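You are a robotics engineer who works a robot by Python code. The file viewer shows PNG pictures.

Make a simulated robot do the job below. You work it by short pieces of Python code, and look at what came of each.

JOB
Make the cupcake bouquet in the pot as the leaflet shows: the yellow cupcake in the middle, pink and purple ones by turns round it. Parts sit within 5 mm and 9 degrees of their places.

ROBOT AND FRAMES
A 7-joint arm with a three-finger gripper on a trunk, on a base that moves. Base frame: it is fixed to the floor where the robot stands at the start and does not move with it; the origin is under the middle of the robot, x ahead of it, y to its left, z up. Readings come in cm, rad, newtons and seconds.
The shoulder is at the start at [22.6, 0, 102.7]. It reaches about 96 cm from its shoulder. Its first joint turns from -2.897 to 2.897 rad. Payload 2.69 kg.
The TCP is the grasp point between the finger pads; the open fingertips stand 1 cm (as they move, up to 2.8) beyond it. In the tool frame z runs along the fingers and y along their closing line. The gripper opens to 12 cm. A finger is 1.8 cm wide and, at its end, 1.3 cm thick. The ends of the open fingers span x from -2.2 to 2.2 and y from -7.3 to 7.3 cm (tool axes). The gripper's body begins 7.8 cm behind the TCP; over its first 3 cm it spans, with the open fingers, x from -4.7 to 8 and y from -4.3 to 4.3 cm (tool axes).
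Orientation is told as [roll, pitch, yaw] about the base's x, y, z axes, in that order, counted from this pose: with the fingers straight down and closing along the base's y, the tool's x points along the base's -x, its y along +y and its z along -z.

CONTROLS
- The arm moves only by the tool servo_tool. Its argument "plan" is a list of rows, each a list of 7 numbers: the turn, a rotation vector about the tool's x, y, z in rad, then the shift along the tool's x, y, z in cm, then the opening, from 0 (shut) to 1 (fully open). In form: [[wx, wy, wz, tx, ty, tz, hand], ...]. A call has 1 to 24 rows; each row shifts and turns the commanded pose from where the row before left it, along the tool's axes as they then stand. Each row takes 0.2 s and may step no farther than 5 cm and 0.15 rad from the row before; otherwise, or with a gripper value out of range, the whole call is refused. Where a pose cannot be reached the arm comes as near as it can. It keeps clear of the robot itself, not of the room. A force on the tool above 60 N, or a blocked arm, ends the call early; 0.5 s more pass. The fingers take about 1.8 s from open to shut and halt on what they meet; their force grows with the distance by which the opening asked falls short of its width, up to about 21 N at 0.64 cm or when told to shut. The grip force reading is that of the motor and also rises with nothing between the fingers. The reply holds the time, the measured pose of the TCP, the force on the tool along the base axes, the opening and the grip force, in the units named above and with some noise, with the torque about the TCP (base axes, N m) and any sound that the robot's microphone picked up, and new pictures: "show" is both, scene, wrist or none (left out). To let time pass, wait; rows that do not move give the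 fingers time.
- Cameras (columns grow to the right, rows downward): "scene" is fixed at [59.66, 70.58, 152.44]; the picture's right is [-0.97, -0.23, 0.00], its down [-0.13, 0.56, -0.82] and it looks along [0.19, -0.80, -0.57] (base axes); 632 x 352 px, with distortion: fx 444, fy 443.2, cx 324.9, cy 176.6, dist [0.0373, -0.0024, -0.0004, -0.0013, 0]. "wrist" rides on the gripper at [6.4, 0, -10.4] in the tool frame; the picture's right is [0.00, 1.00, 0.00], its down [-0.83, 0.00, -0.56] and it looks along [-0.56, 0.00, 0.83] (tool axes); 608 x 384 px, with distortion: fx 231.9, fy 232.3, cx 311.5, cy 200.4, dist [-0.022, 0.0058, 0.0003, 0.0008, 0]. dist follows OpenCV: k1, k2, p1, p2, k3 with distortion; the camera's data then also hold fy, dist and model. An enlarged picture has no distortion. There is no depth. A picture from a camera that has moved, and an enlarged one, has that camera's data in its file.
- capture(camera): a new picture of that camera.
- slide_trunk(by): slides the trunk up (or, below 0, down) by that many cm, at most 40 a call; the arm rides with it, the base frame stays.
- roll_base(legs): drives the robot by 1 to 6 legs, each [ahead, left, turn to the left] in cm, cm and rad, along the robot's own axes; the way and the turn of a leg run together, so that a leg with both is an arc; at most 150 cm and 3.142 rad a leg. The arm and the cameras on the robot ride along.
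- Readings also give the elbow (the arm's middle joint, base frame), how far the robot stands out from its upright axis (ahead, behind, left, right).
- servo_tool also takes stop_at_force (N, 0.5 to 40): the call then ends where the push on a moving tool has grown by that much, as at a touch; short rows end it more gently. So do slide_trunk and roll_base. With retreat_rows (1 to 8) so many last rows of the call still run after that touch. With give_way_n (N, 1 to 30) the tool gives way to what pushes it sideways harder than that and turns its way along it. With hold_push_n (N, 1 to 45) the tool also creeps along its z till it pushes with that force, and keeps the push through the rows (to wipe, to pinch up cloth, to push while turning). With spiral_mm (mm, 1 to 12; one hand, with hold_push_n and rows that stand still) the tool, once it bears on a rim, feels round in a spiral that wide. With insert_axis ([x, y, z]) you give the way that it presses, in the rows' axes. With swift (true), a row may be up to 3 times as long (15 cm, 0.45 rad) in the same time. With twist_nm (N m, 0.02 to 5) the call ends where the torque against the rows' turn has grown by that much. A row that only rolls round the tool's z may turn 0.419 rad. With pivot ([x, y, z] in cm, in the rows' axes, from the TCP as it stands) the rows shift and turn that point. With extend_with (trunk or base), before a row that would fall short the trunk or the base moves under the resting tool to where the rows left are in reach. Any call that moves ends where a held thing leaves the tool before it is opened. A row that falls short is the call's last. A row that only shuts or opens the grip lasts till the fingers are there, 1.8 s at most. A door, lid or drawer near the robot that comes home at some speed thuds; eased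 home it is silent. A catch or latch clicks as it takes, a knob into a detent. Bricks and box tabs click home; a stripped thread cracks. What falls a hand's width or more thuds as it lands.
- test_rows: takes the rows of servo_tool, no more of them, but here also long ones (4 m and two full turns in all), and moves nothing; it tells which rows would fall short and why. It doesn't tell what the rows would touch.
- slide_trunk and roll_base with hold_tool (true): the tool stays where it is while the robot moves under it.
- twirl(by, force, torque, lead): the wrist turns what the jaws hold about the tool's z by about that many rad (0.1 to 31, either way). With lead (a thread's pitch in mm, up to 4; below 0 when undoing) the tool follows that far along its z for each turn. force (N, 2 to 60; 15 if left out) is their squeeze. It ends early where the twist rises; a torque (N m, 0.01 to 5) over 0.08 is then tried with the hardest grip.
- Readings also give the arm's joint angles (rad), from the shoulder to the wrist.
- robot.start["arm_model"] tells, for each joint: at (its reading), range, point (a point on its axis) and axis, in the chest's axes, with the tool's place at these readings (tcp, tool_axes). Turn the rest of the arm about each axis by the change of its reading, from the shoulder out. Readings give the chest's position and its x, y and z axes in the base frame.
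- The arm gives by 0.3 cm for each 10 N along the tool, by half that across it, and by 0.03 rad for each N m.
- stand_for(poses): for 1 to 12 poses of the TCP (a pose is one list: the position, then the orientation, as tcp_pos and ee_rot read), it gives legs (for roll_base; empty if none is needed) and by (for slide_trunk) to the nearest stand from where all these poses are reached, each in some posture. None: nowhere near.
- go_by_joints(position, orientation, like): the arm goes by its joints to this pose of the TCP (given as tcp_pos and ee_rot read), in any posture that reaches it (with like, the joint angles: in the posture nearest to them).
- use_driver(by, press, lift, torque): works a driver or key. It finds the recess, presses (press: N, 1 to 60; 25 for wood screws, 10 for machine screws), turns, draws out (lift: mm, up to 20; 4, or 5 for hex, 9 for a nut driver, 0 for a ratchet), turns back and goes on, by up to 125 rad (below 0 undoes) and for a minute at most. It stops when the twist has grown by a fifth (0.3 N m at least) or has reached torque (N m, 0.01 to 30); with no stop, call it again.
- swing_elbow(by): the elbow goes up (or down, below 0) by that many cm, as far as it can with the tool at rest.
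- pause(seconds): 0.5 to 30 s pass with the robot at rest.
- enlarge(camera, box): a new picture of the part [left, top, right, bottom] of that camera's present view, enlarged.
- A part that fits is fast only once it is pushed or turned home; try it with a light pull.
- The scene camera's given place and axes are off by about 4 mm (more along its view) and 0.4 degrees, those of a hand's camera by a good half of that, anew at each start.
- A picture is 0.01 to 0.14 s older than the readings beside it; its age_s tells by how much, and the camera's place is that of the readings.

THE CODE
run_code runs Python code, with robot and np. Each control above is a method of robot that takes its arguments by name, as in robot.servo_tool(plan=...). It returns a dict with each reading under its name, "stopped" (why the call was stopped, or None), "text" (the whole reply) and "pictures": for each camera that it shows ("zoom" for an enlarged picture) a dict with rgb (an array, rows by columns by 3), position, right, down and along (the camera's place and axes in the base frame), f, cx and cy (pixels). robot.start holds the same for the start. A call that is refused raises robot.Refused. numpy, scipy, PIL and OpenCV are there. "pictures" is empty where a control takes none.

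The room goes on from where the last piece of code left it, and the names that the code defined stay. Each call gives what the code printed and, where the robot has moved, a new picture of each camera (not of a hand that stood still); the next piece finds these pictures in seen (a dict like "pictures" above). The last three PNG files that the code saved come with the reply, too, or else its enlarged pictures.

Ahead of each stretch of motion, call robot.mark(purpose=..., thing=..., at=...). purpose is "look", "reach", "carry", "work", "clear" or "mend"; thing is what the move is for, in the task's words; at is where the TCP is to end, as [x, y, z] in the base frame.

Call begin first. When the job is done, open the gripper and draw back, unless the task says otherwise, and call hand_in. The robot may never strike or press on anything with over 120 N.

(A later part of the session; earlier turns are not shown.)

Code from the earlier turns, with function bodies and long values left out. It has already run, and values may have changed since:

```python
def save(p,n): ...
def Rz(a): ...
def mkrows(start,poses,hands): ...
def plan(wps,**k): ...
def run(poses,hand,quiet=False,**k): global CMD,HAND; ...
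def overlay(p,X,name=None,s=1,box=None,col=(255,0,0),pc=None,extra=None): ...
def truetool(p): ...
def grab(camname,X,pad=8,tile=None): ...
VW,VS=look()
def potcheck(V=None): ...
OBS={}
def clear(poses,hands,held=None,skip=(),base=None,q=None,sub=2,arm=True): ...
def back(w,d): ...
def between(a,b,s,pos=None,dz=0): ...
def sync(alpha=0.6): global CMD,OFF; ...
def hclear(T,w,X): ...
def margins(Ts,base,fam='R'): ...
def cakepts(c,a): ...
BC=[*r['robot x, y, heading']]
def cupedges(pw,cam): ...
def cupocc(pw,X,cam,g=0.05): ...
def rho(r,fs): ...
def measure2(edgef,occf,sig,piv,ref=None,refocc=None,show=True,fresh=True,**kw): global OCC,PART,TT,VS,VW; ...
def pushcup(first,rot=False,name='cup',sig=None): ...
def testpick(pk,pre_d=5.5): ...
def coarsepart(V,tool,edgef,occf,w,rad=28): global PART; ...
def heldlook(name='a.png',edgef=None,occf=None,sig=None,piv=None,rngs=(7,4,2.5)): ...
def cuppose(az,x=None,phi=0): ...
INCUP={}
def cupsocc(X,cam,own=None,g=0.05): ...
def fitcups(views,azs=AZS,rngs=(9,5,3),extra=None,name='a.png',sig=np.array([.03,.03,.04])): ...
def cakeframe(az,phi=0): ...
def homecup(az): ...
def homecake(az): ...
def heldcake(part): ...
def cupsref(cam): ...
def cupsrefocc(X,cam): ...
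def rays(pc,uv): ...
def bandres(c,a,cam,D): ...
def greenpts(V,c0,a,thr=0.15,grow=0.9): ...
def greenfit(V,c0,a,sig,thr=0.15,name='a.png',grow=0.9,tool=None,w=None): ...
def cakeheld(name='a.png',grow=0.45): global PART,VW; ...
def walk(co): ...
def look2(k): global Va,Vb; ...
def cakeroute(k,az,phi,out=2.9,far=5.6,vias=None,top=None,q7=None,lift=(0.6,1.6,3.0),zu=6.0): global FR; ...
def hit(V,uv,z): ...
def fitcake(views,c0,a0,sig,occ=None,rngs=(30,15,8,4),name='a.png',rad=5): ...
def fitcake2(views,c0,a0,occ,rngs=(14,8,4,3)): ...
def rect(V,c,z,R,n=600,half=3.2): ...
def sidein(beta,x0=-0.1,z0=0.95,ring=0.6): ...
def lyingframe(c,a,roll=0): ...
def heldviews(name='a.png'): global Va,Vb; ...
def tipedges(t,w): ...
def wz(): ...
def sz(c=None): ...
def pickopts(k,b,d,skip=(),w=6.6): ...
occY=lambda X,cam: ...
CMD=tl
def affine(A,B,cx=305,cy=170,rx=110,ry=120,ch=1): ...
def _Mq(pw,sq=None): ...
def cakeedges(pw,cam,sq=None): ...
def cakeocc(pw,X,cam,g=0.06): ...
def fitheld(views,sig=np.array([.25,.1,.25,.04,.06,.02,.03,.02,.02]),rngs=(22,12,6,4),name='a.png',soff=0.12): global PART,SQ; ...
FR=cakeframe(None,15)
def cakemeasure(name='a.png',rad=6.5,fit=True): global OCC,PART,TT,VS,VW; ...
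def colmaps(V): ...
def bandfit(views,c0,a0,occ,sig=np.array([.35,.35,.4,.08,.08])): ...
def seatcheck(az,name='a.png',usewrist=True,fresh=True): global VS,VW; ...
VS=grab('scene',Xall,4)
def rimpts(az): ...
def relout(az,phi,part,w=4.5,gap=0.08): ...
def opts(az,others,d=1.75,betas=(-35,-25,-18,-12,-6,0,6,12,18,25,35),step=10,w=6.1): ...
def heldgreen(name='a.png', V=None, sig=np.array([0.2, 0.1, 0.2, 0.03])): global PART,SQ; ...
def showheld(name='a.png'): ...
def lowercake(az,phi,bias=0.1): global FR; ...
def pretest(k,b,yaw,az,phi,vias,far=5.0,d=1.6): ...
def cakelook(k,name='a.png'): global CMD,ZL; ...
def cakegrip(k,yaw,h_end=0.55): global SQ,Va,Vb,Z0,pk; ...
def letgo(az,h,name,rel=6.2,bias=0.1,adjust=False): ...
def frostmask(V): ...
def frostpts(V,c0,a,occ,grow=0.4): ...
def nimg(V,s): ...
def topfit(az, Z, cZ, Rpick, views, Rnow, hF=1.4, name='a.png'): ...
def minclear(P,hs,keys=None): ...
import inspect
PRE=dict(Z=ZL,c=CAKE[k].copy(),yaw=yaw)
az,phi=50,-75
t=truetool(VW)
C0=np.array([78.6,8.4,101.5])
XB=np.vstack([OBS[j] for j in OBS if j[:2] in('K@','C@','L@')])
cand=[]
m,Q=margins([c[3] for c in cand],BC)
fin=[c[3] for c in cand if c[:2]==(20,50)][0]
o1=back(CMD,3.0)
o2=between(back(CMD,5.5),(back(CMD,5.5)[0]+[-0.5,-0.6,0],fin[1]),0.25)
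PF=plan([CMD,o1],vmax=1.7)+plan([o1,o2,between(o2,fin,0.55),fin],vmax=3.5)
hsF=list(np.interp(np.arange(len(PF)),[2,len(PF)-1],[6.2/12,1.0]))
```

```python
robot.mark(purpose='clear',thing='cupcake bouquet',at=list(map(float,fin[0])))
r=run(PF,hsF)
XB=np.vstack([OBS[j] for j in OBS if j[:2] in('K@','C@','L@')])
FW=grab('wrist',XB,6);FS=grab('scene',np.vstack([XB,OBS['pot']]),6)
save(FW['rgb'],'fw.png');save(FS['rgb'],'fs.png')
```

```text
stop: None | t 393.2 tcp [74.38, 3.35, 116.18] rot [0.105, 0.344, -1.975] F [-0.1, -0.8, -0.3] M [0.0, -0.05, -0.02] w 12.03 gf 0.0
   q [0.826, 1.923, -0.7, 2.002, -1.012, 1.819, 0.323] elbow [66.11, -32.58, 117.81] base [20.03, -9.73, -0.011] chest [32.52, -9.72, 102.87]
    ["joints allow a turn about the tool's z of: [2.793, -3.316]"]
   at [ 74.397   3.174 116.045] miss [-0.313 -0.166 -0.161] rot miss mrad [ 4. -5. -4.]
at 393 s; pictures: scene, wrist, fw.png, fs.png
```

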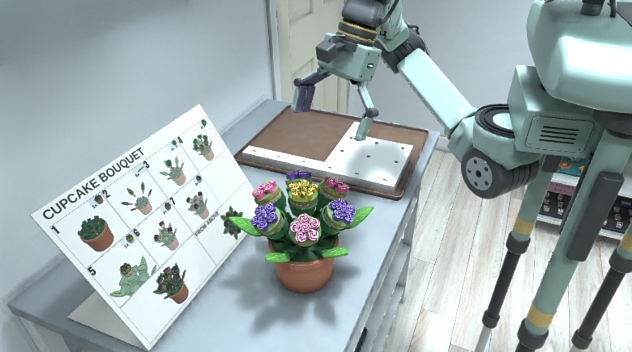

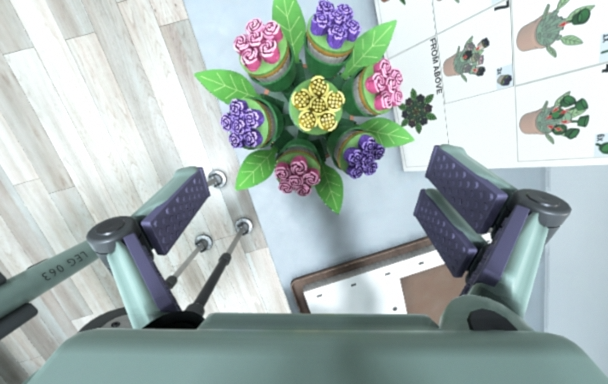

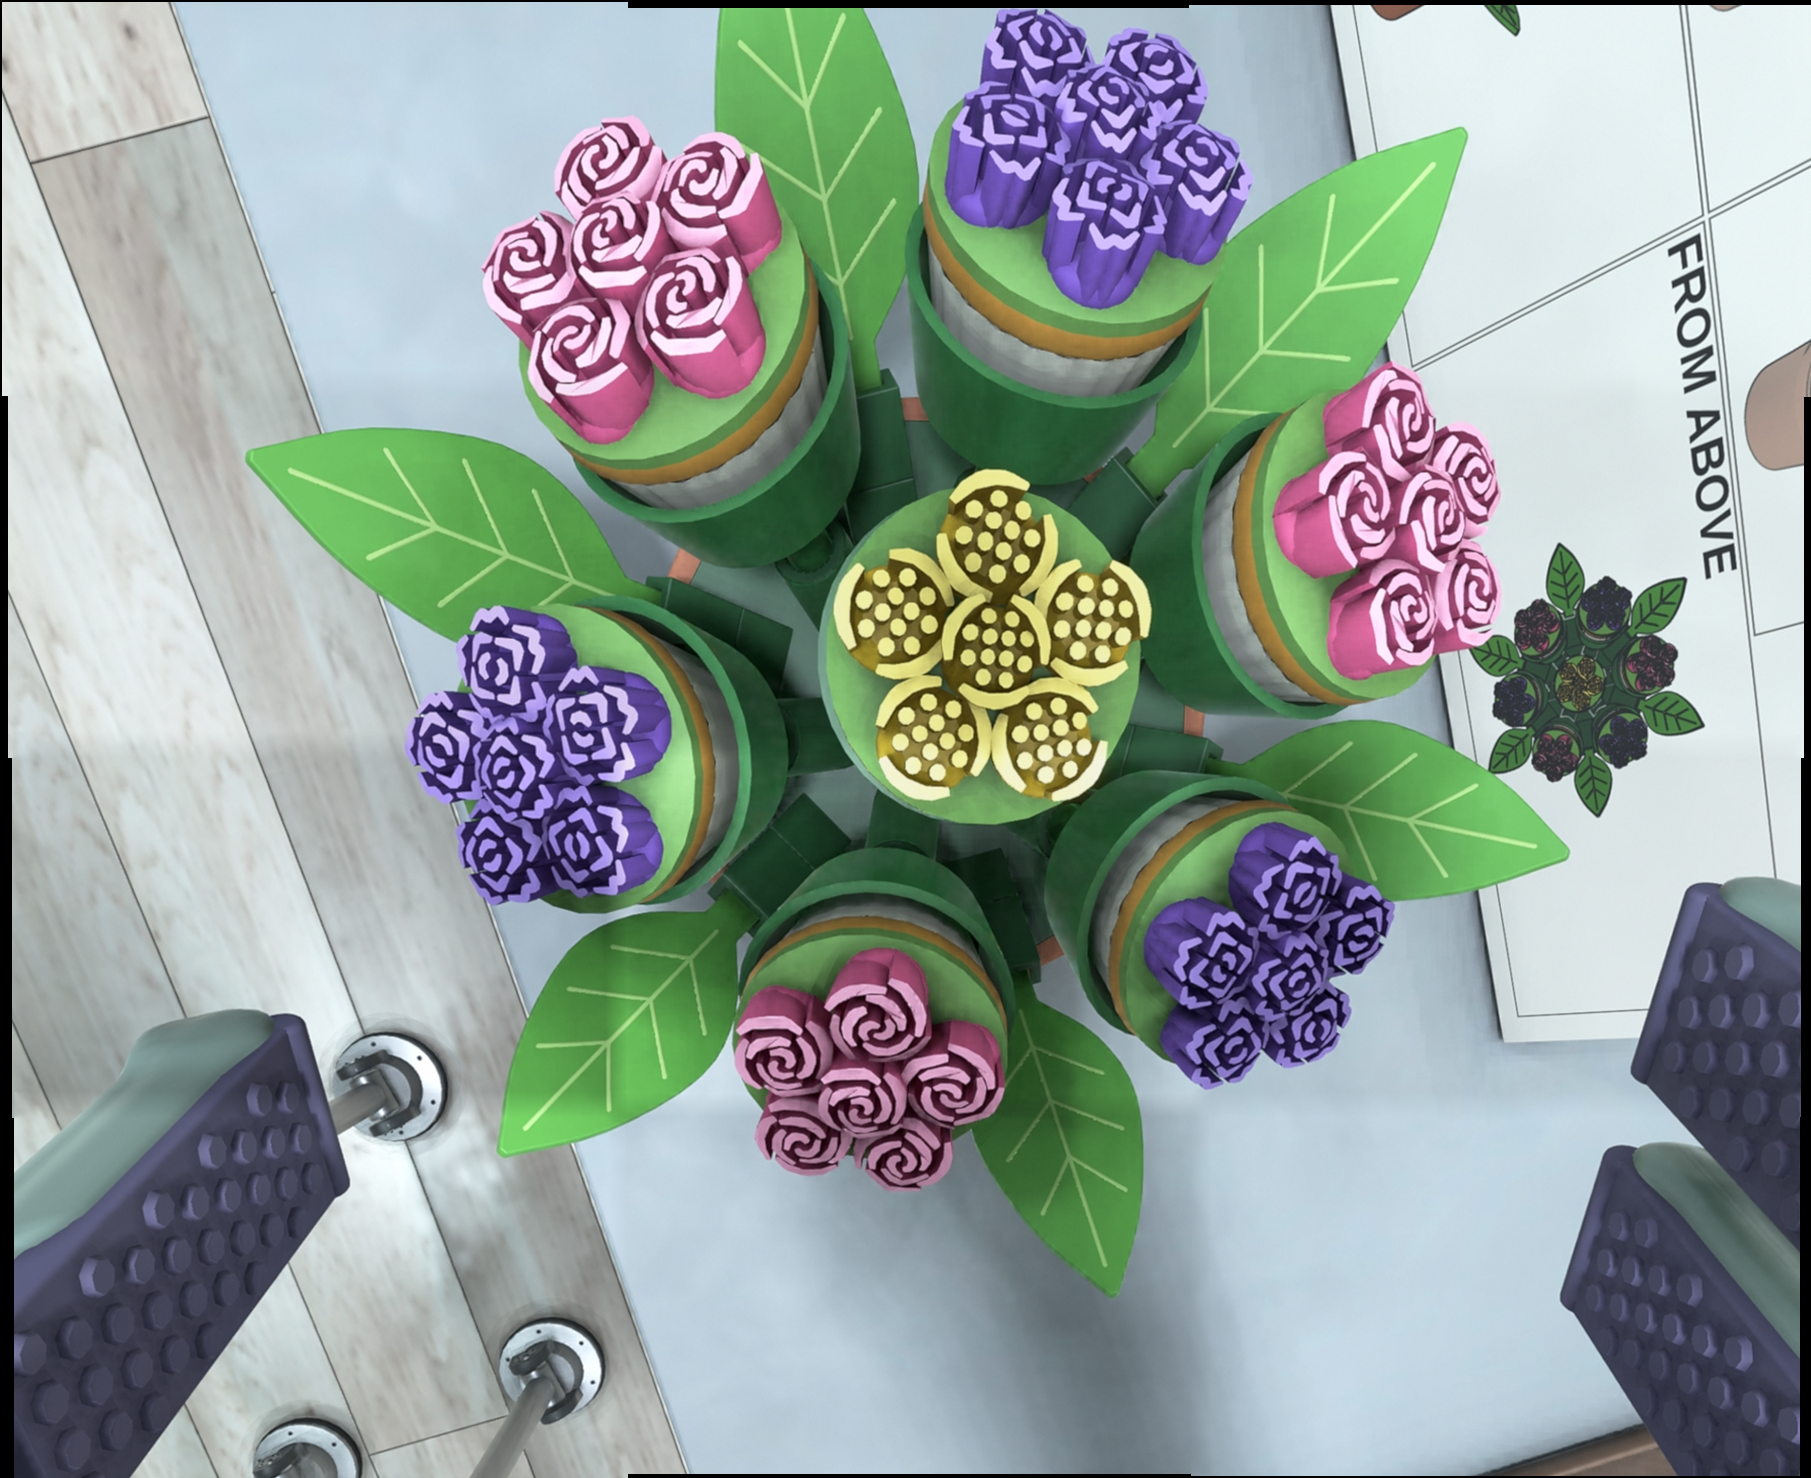

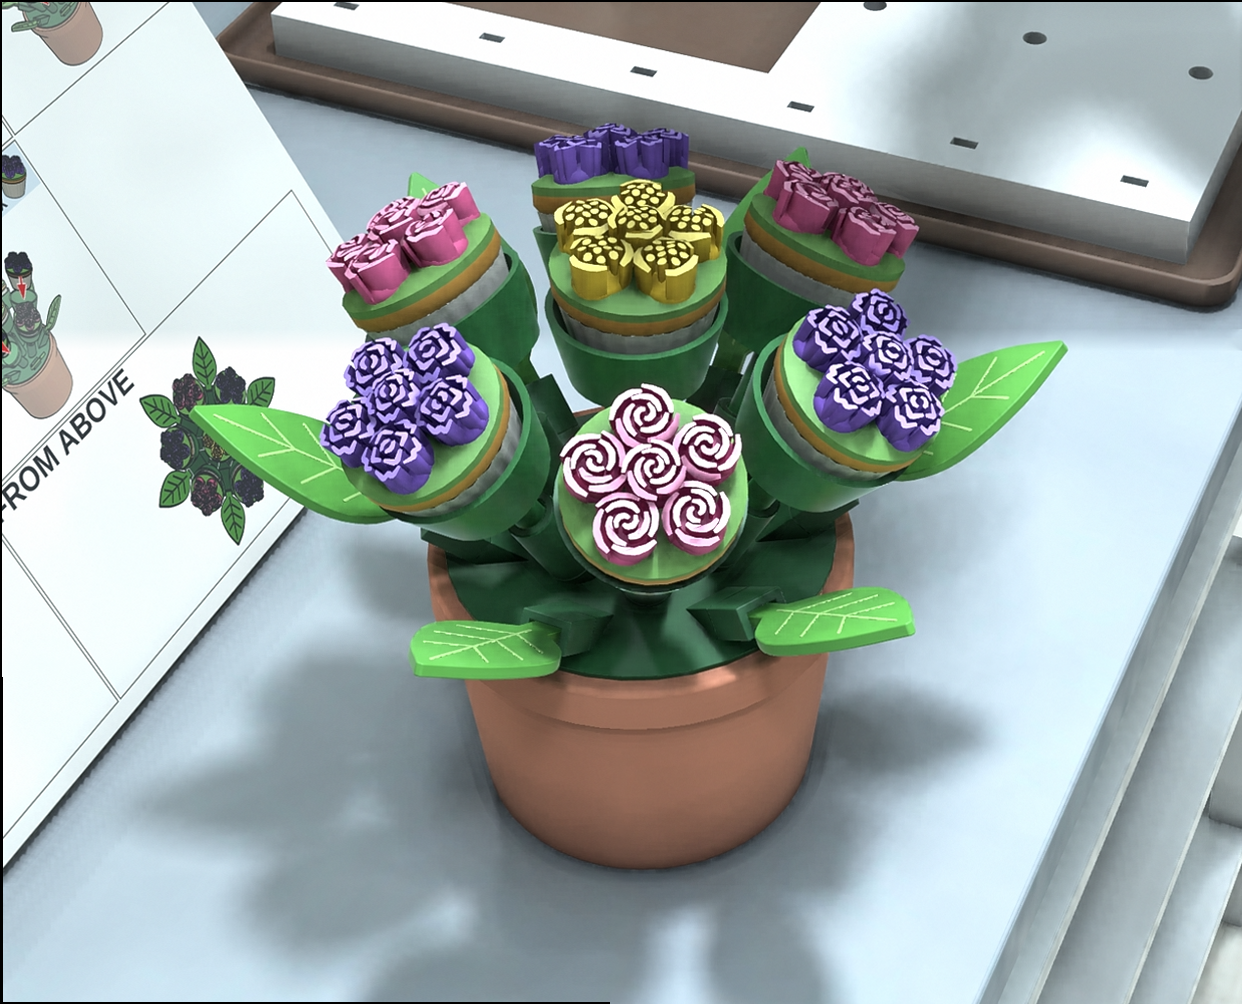

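```python
VW,VS=FW,FS
import io,contextlib
for a_ in [None,50,110,170,230,290,350]:
    buf=io.StringIO();keep=INCUP.get(a_)
    try:
        with contextlib.redirect_stdout(buf): seatcheck(a_,name='c_%s.png'%a_,fresh=False)
        ls=buf.getvalue().strip().split('\n');print(a_,ls[-2][-22:],ls[-1])
    except Exception as e: print(a_,'failed',e);INCUP[a_]=keep
try: fitcups([FS,FW])
except Exception as e: print('fitcups',e)
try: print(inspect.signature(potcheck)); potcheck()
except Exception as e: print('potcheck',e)
L_=grab('scene',OBS['leaflet'],4);save(L_['rgb'],'leaf.png')
```

```text
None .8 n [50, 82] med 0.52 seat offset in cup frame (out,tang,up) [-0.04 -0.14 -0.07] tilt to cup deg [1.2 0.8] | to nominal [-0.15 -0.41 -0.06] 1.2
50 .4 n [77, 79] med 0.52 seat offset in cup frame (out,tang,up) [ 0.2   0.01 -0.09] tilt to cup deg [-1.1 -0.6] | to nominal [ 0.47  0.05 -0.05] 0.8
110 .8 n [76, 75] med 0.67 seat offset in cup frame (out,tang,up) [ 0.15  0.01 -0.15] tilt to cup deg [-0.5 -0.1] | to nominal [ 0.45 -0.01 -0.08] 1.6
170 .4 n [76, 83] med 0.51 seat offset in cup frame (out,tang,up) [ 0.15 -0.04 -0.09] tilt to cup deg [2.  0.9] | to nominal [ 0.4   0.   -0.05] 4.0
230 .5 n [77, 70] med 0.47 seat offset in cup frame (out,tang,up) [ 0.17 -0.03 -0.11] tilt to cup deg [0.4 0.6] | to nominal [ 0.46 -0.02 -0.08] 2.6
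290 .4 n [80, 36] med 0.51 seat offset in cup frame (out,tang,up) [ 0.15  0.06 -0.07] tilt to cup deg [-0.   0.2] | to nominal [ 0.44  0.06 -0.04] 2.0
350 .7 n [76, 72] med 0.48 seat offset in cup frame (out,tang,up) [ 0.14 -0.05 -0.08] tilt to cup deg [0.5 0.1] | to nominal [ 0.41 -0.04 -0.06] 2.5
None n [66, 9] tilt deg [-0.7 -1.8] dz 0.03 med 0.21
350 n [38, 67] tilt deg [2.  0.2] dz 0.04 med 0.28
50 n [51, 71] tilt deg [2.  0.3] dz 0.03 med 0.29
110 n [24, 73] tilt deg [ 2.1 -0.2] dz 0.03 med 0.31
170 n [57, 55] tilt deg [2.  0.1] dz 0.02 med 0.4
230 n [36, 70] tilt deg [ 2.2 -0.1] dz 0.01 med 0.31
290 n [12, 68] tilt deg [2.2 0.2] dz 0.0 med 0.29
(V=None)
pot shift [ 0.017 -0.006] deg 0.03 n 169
at 393 s; pictures: c_350.png, a.png, leaf.png
```

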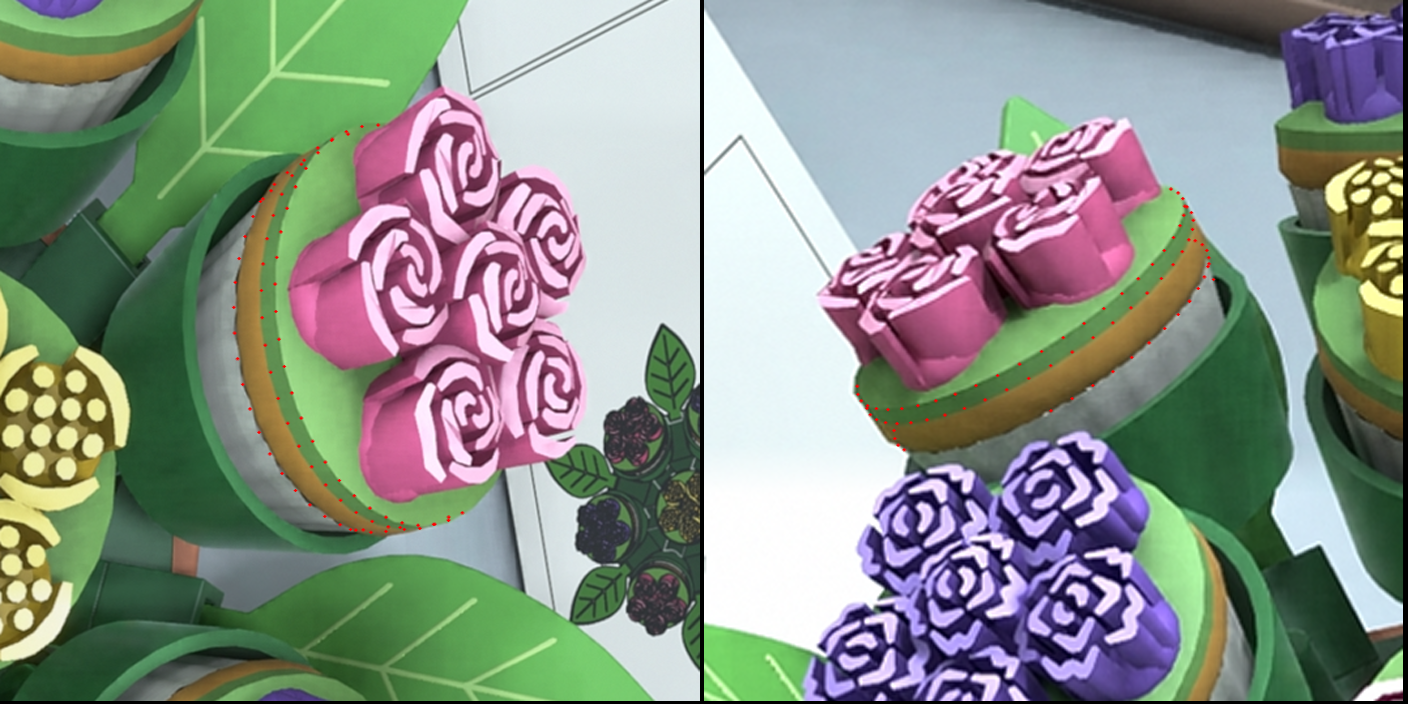

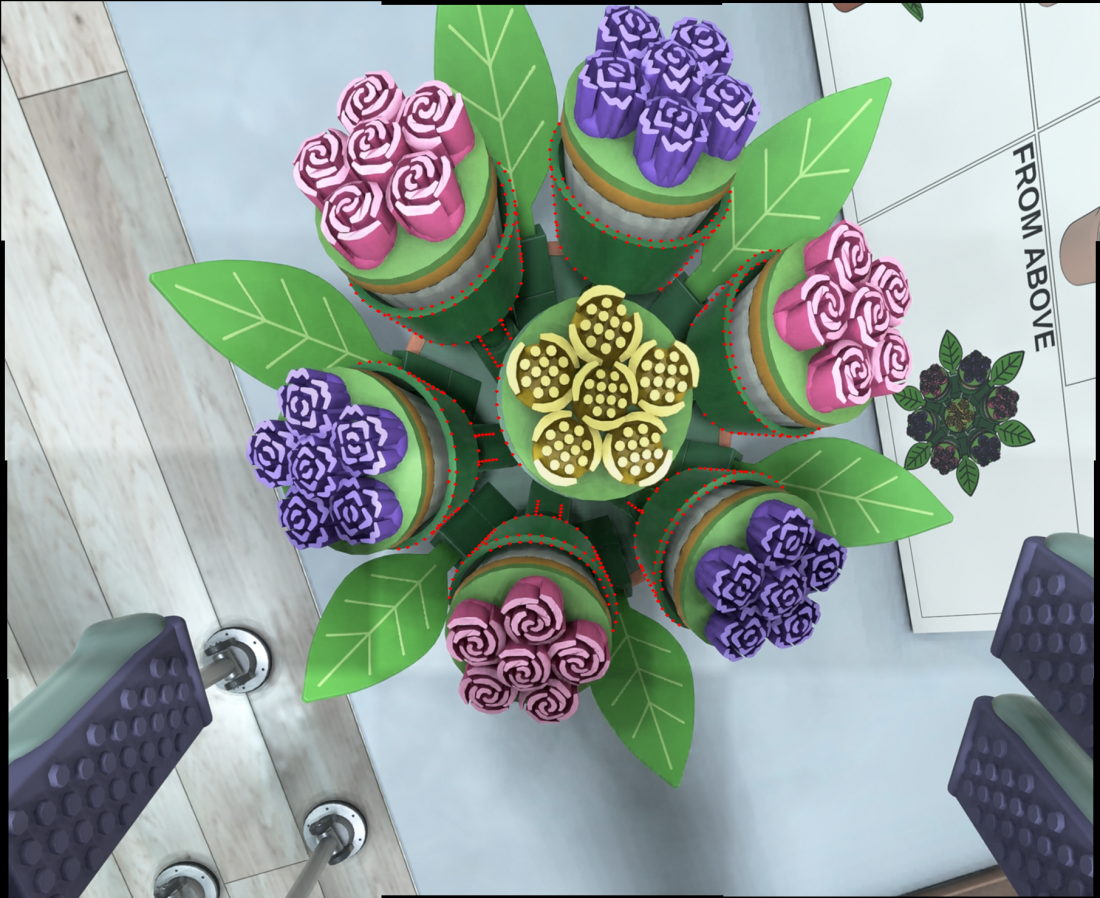

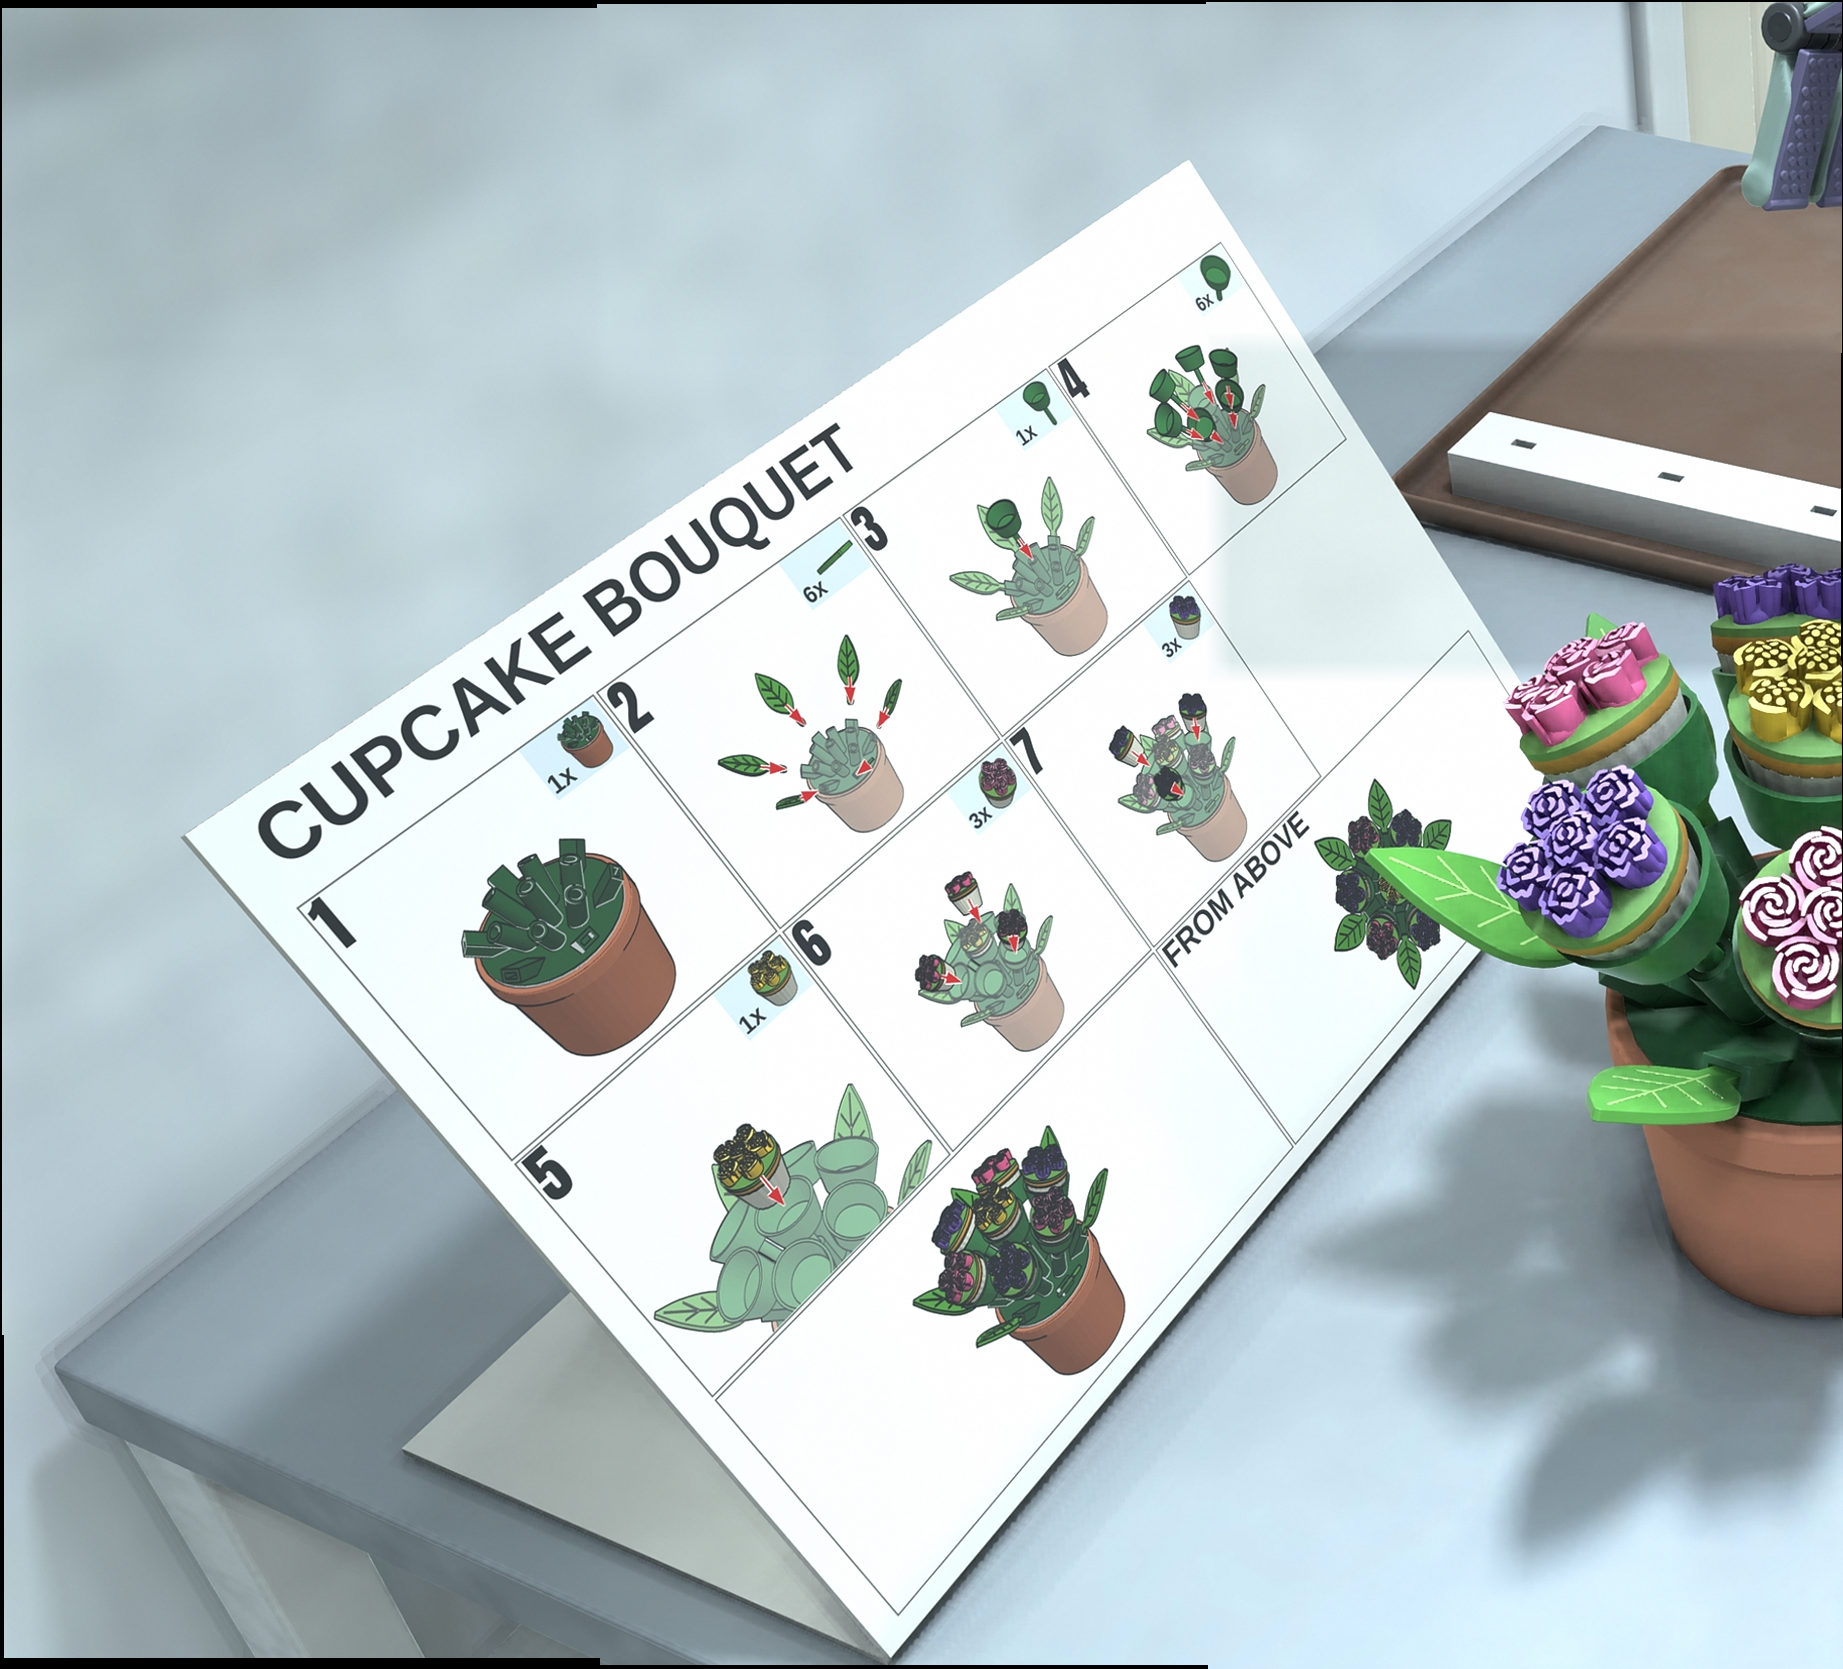

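```python
XLv=np.vstack([OBS[j] for j in OBS if j[:2]=='L@']);print(len(XLv))
st=max(1,len(XLv)//2500)
save(overlay(FW,XLv[::st],None,0.7,[0,0,FW['rgb'].shape[1],FW['rgb'].shape[0]]),'lw.png')
save(overlay(FS,XLv[::st],None,1.0,[0,0,FS['rgb'].shape[1],FS['rgb'].shape[0]]),'ls.png')
```

```text
1800
at 393 s; pictures: lw.png, ls.png
```

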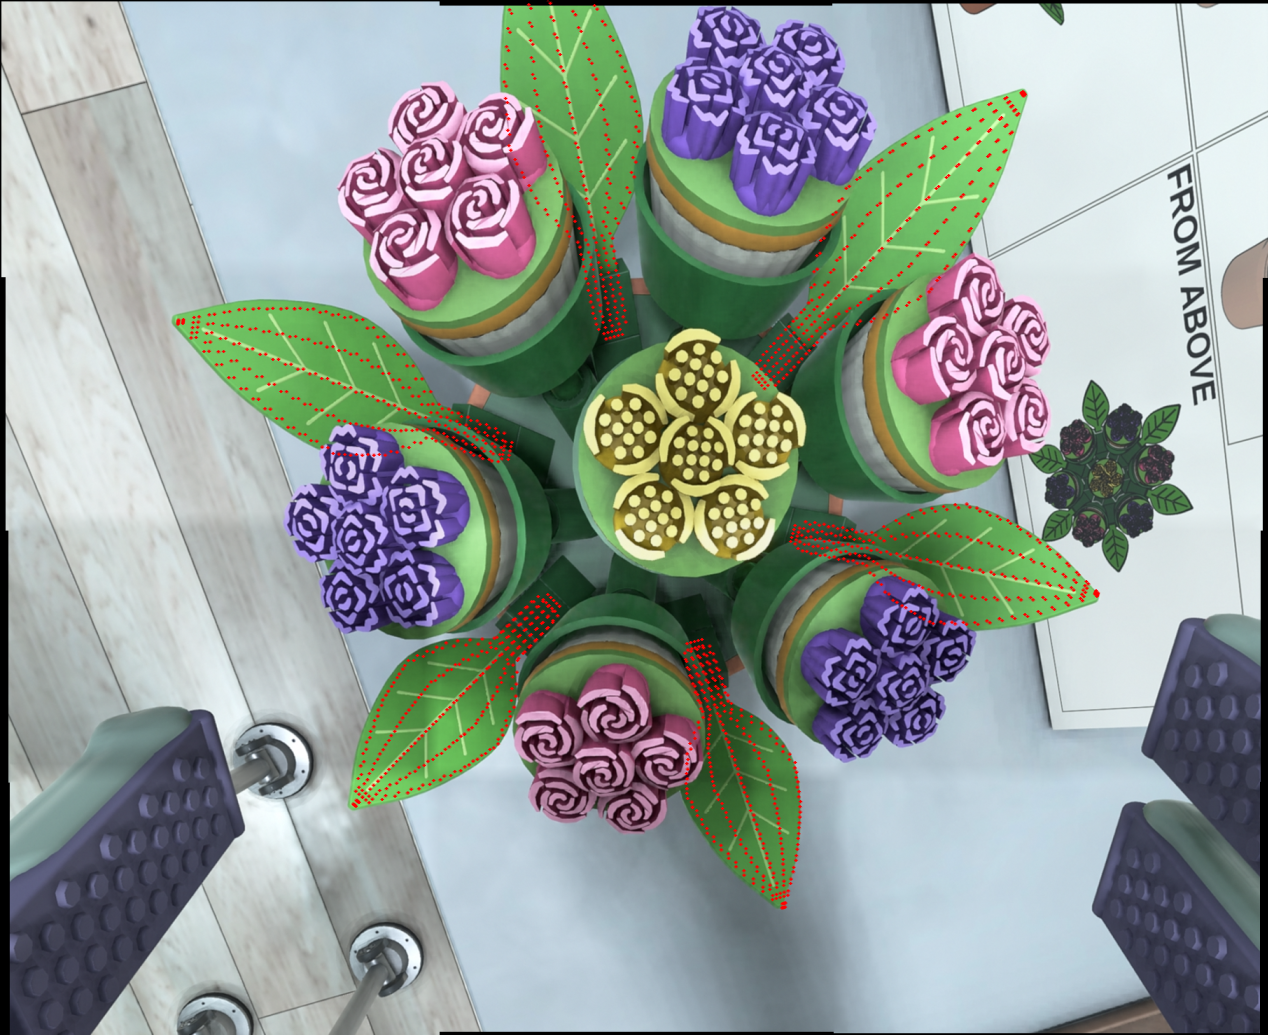

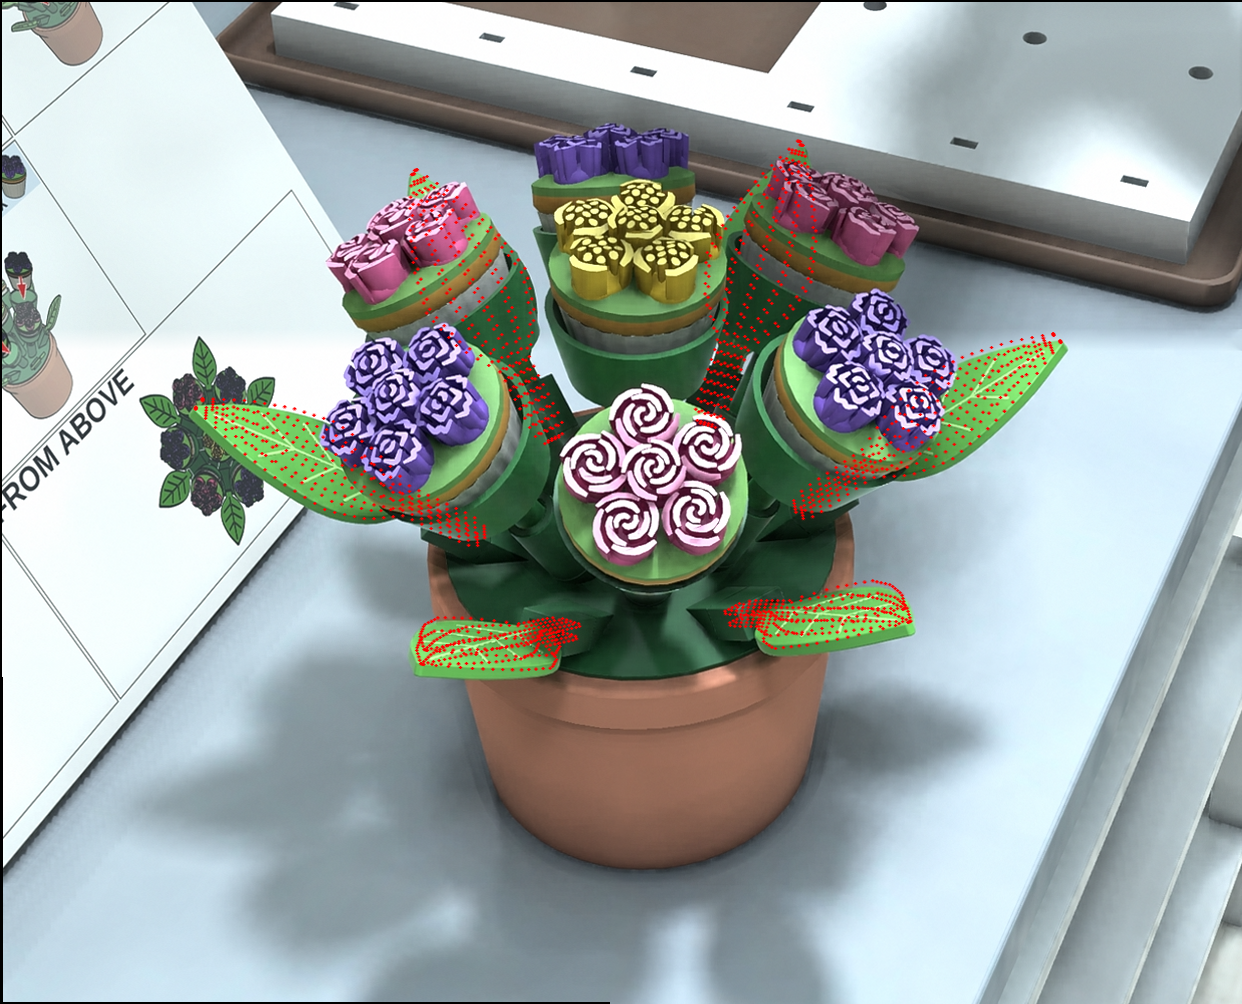

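Request:
hand_in()

```text
Handed in.
```

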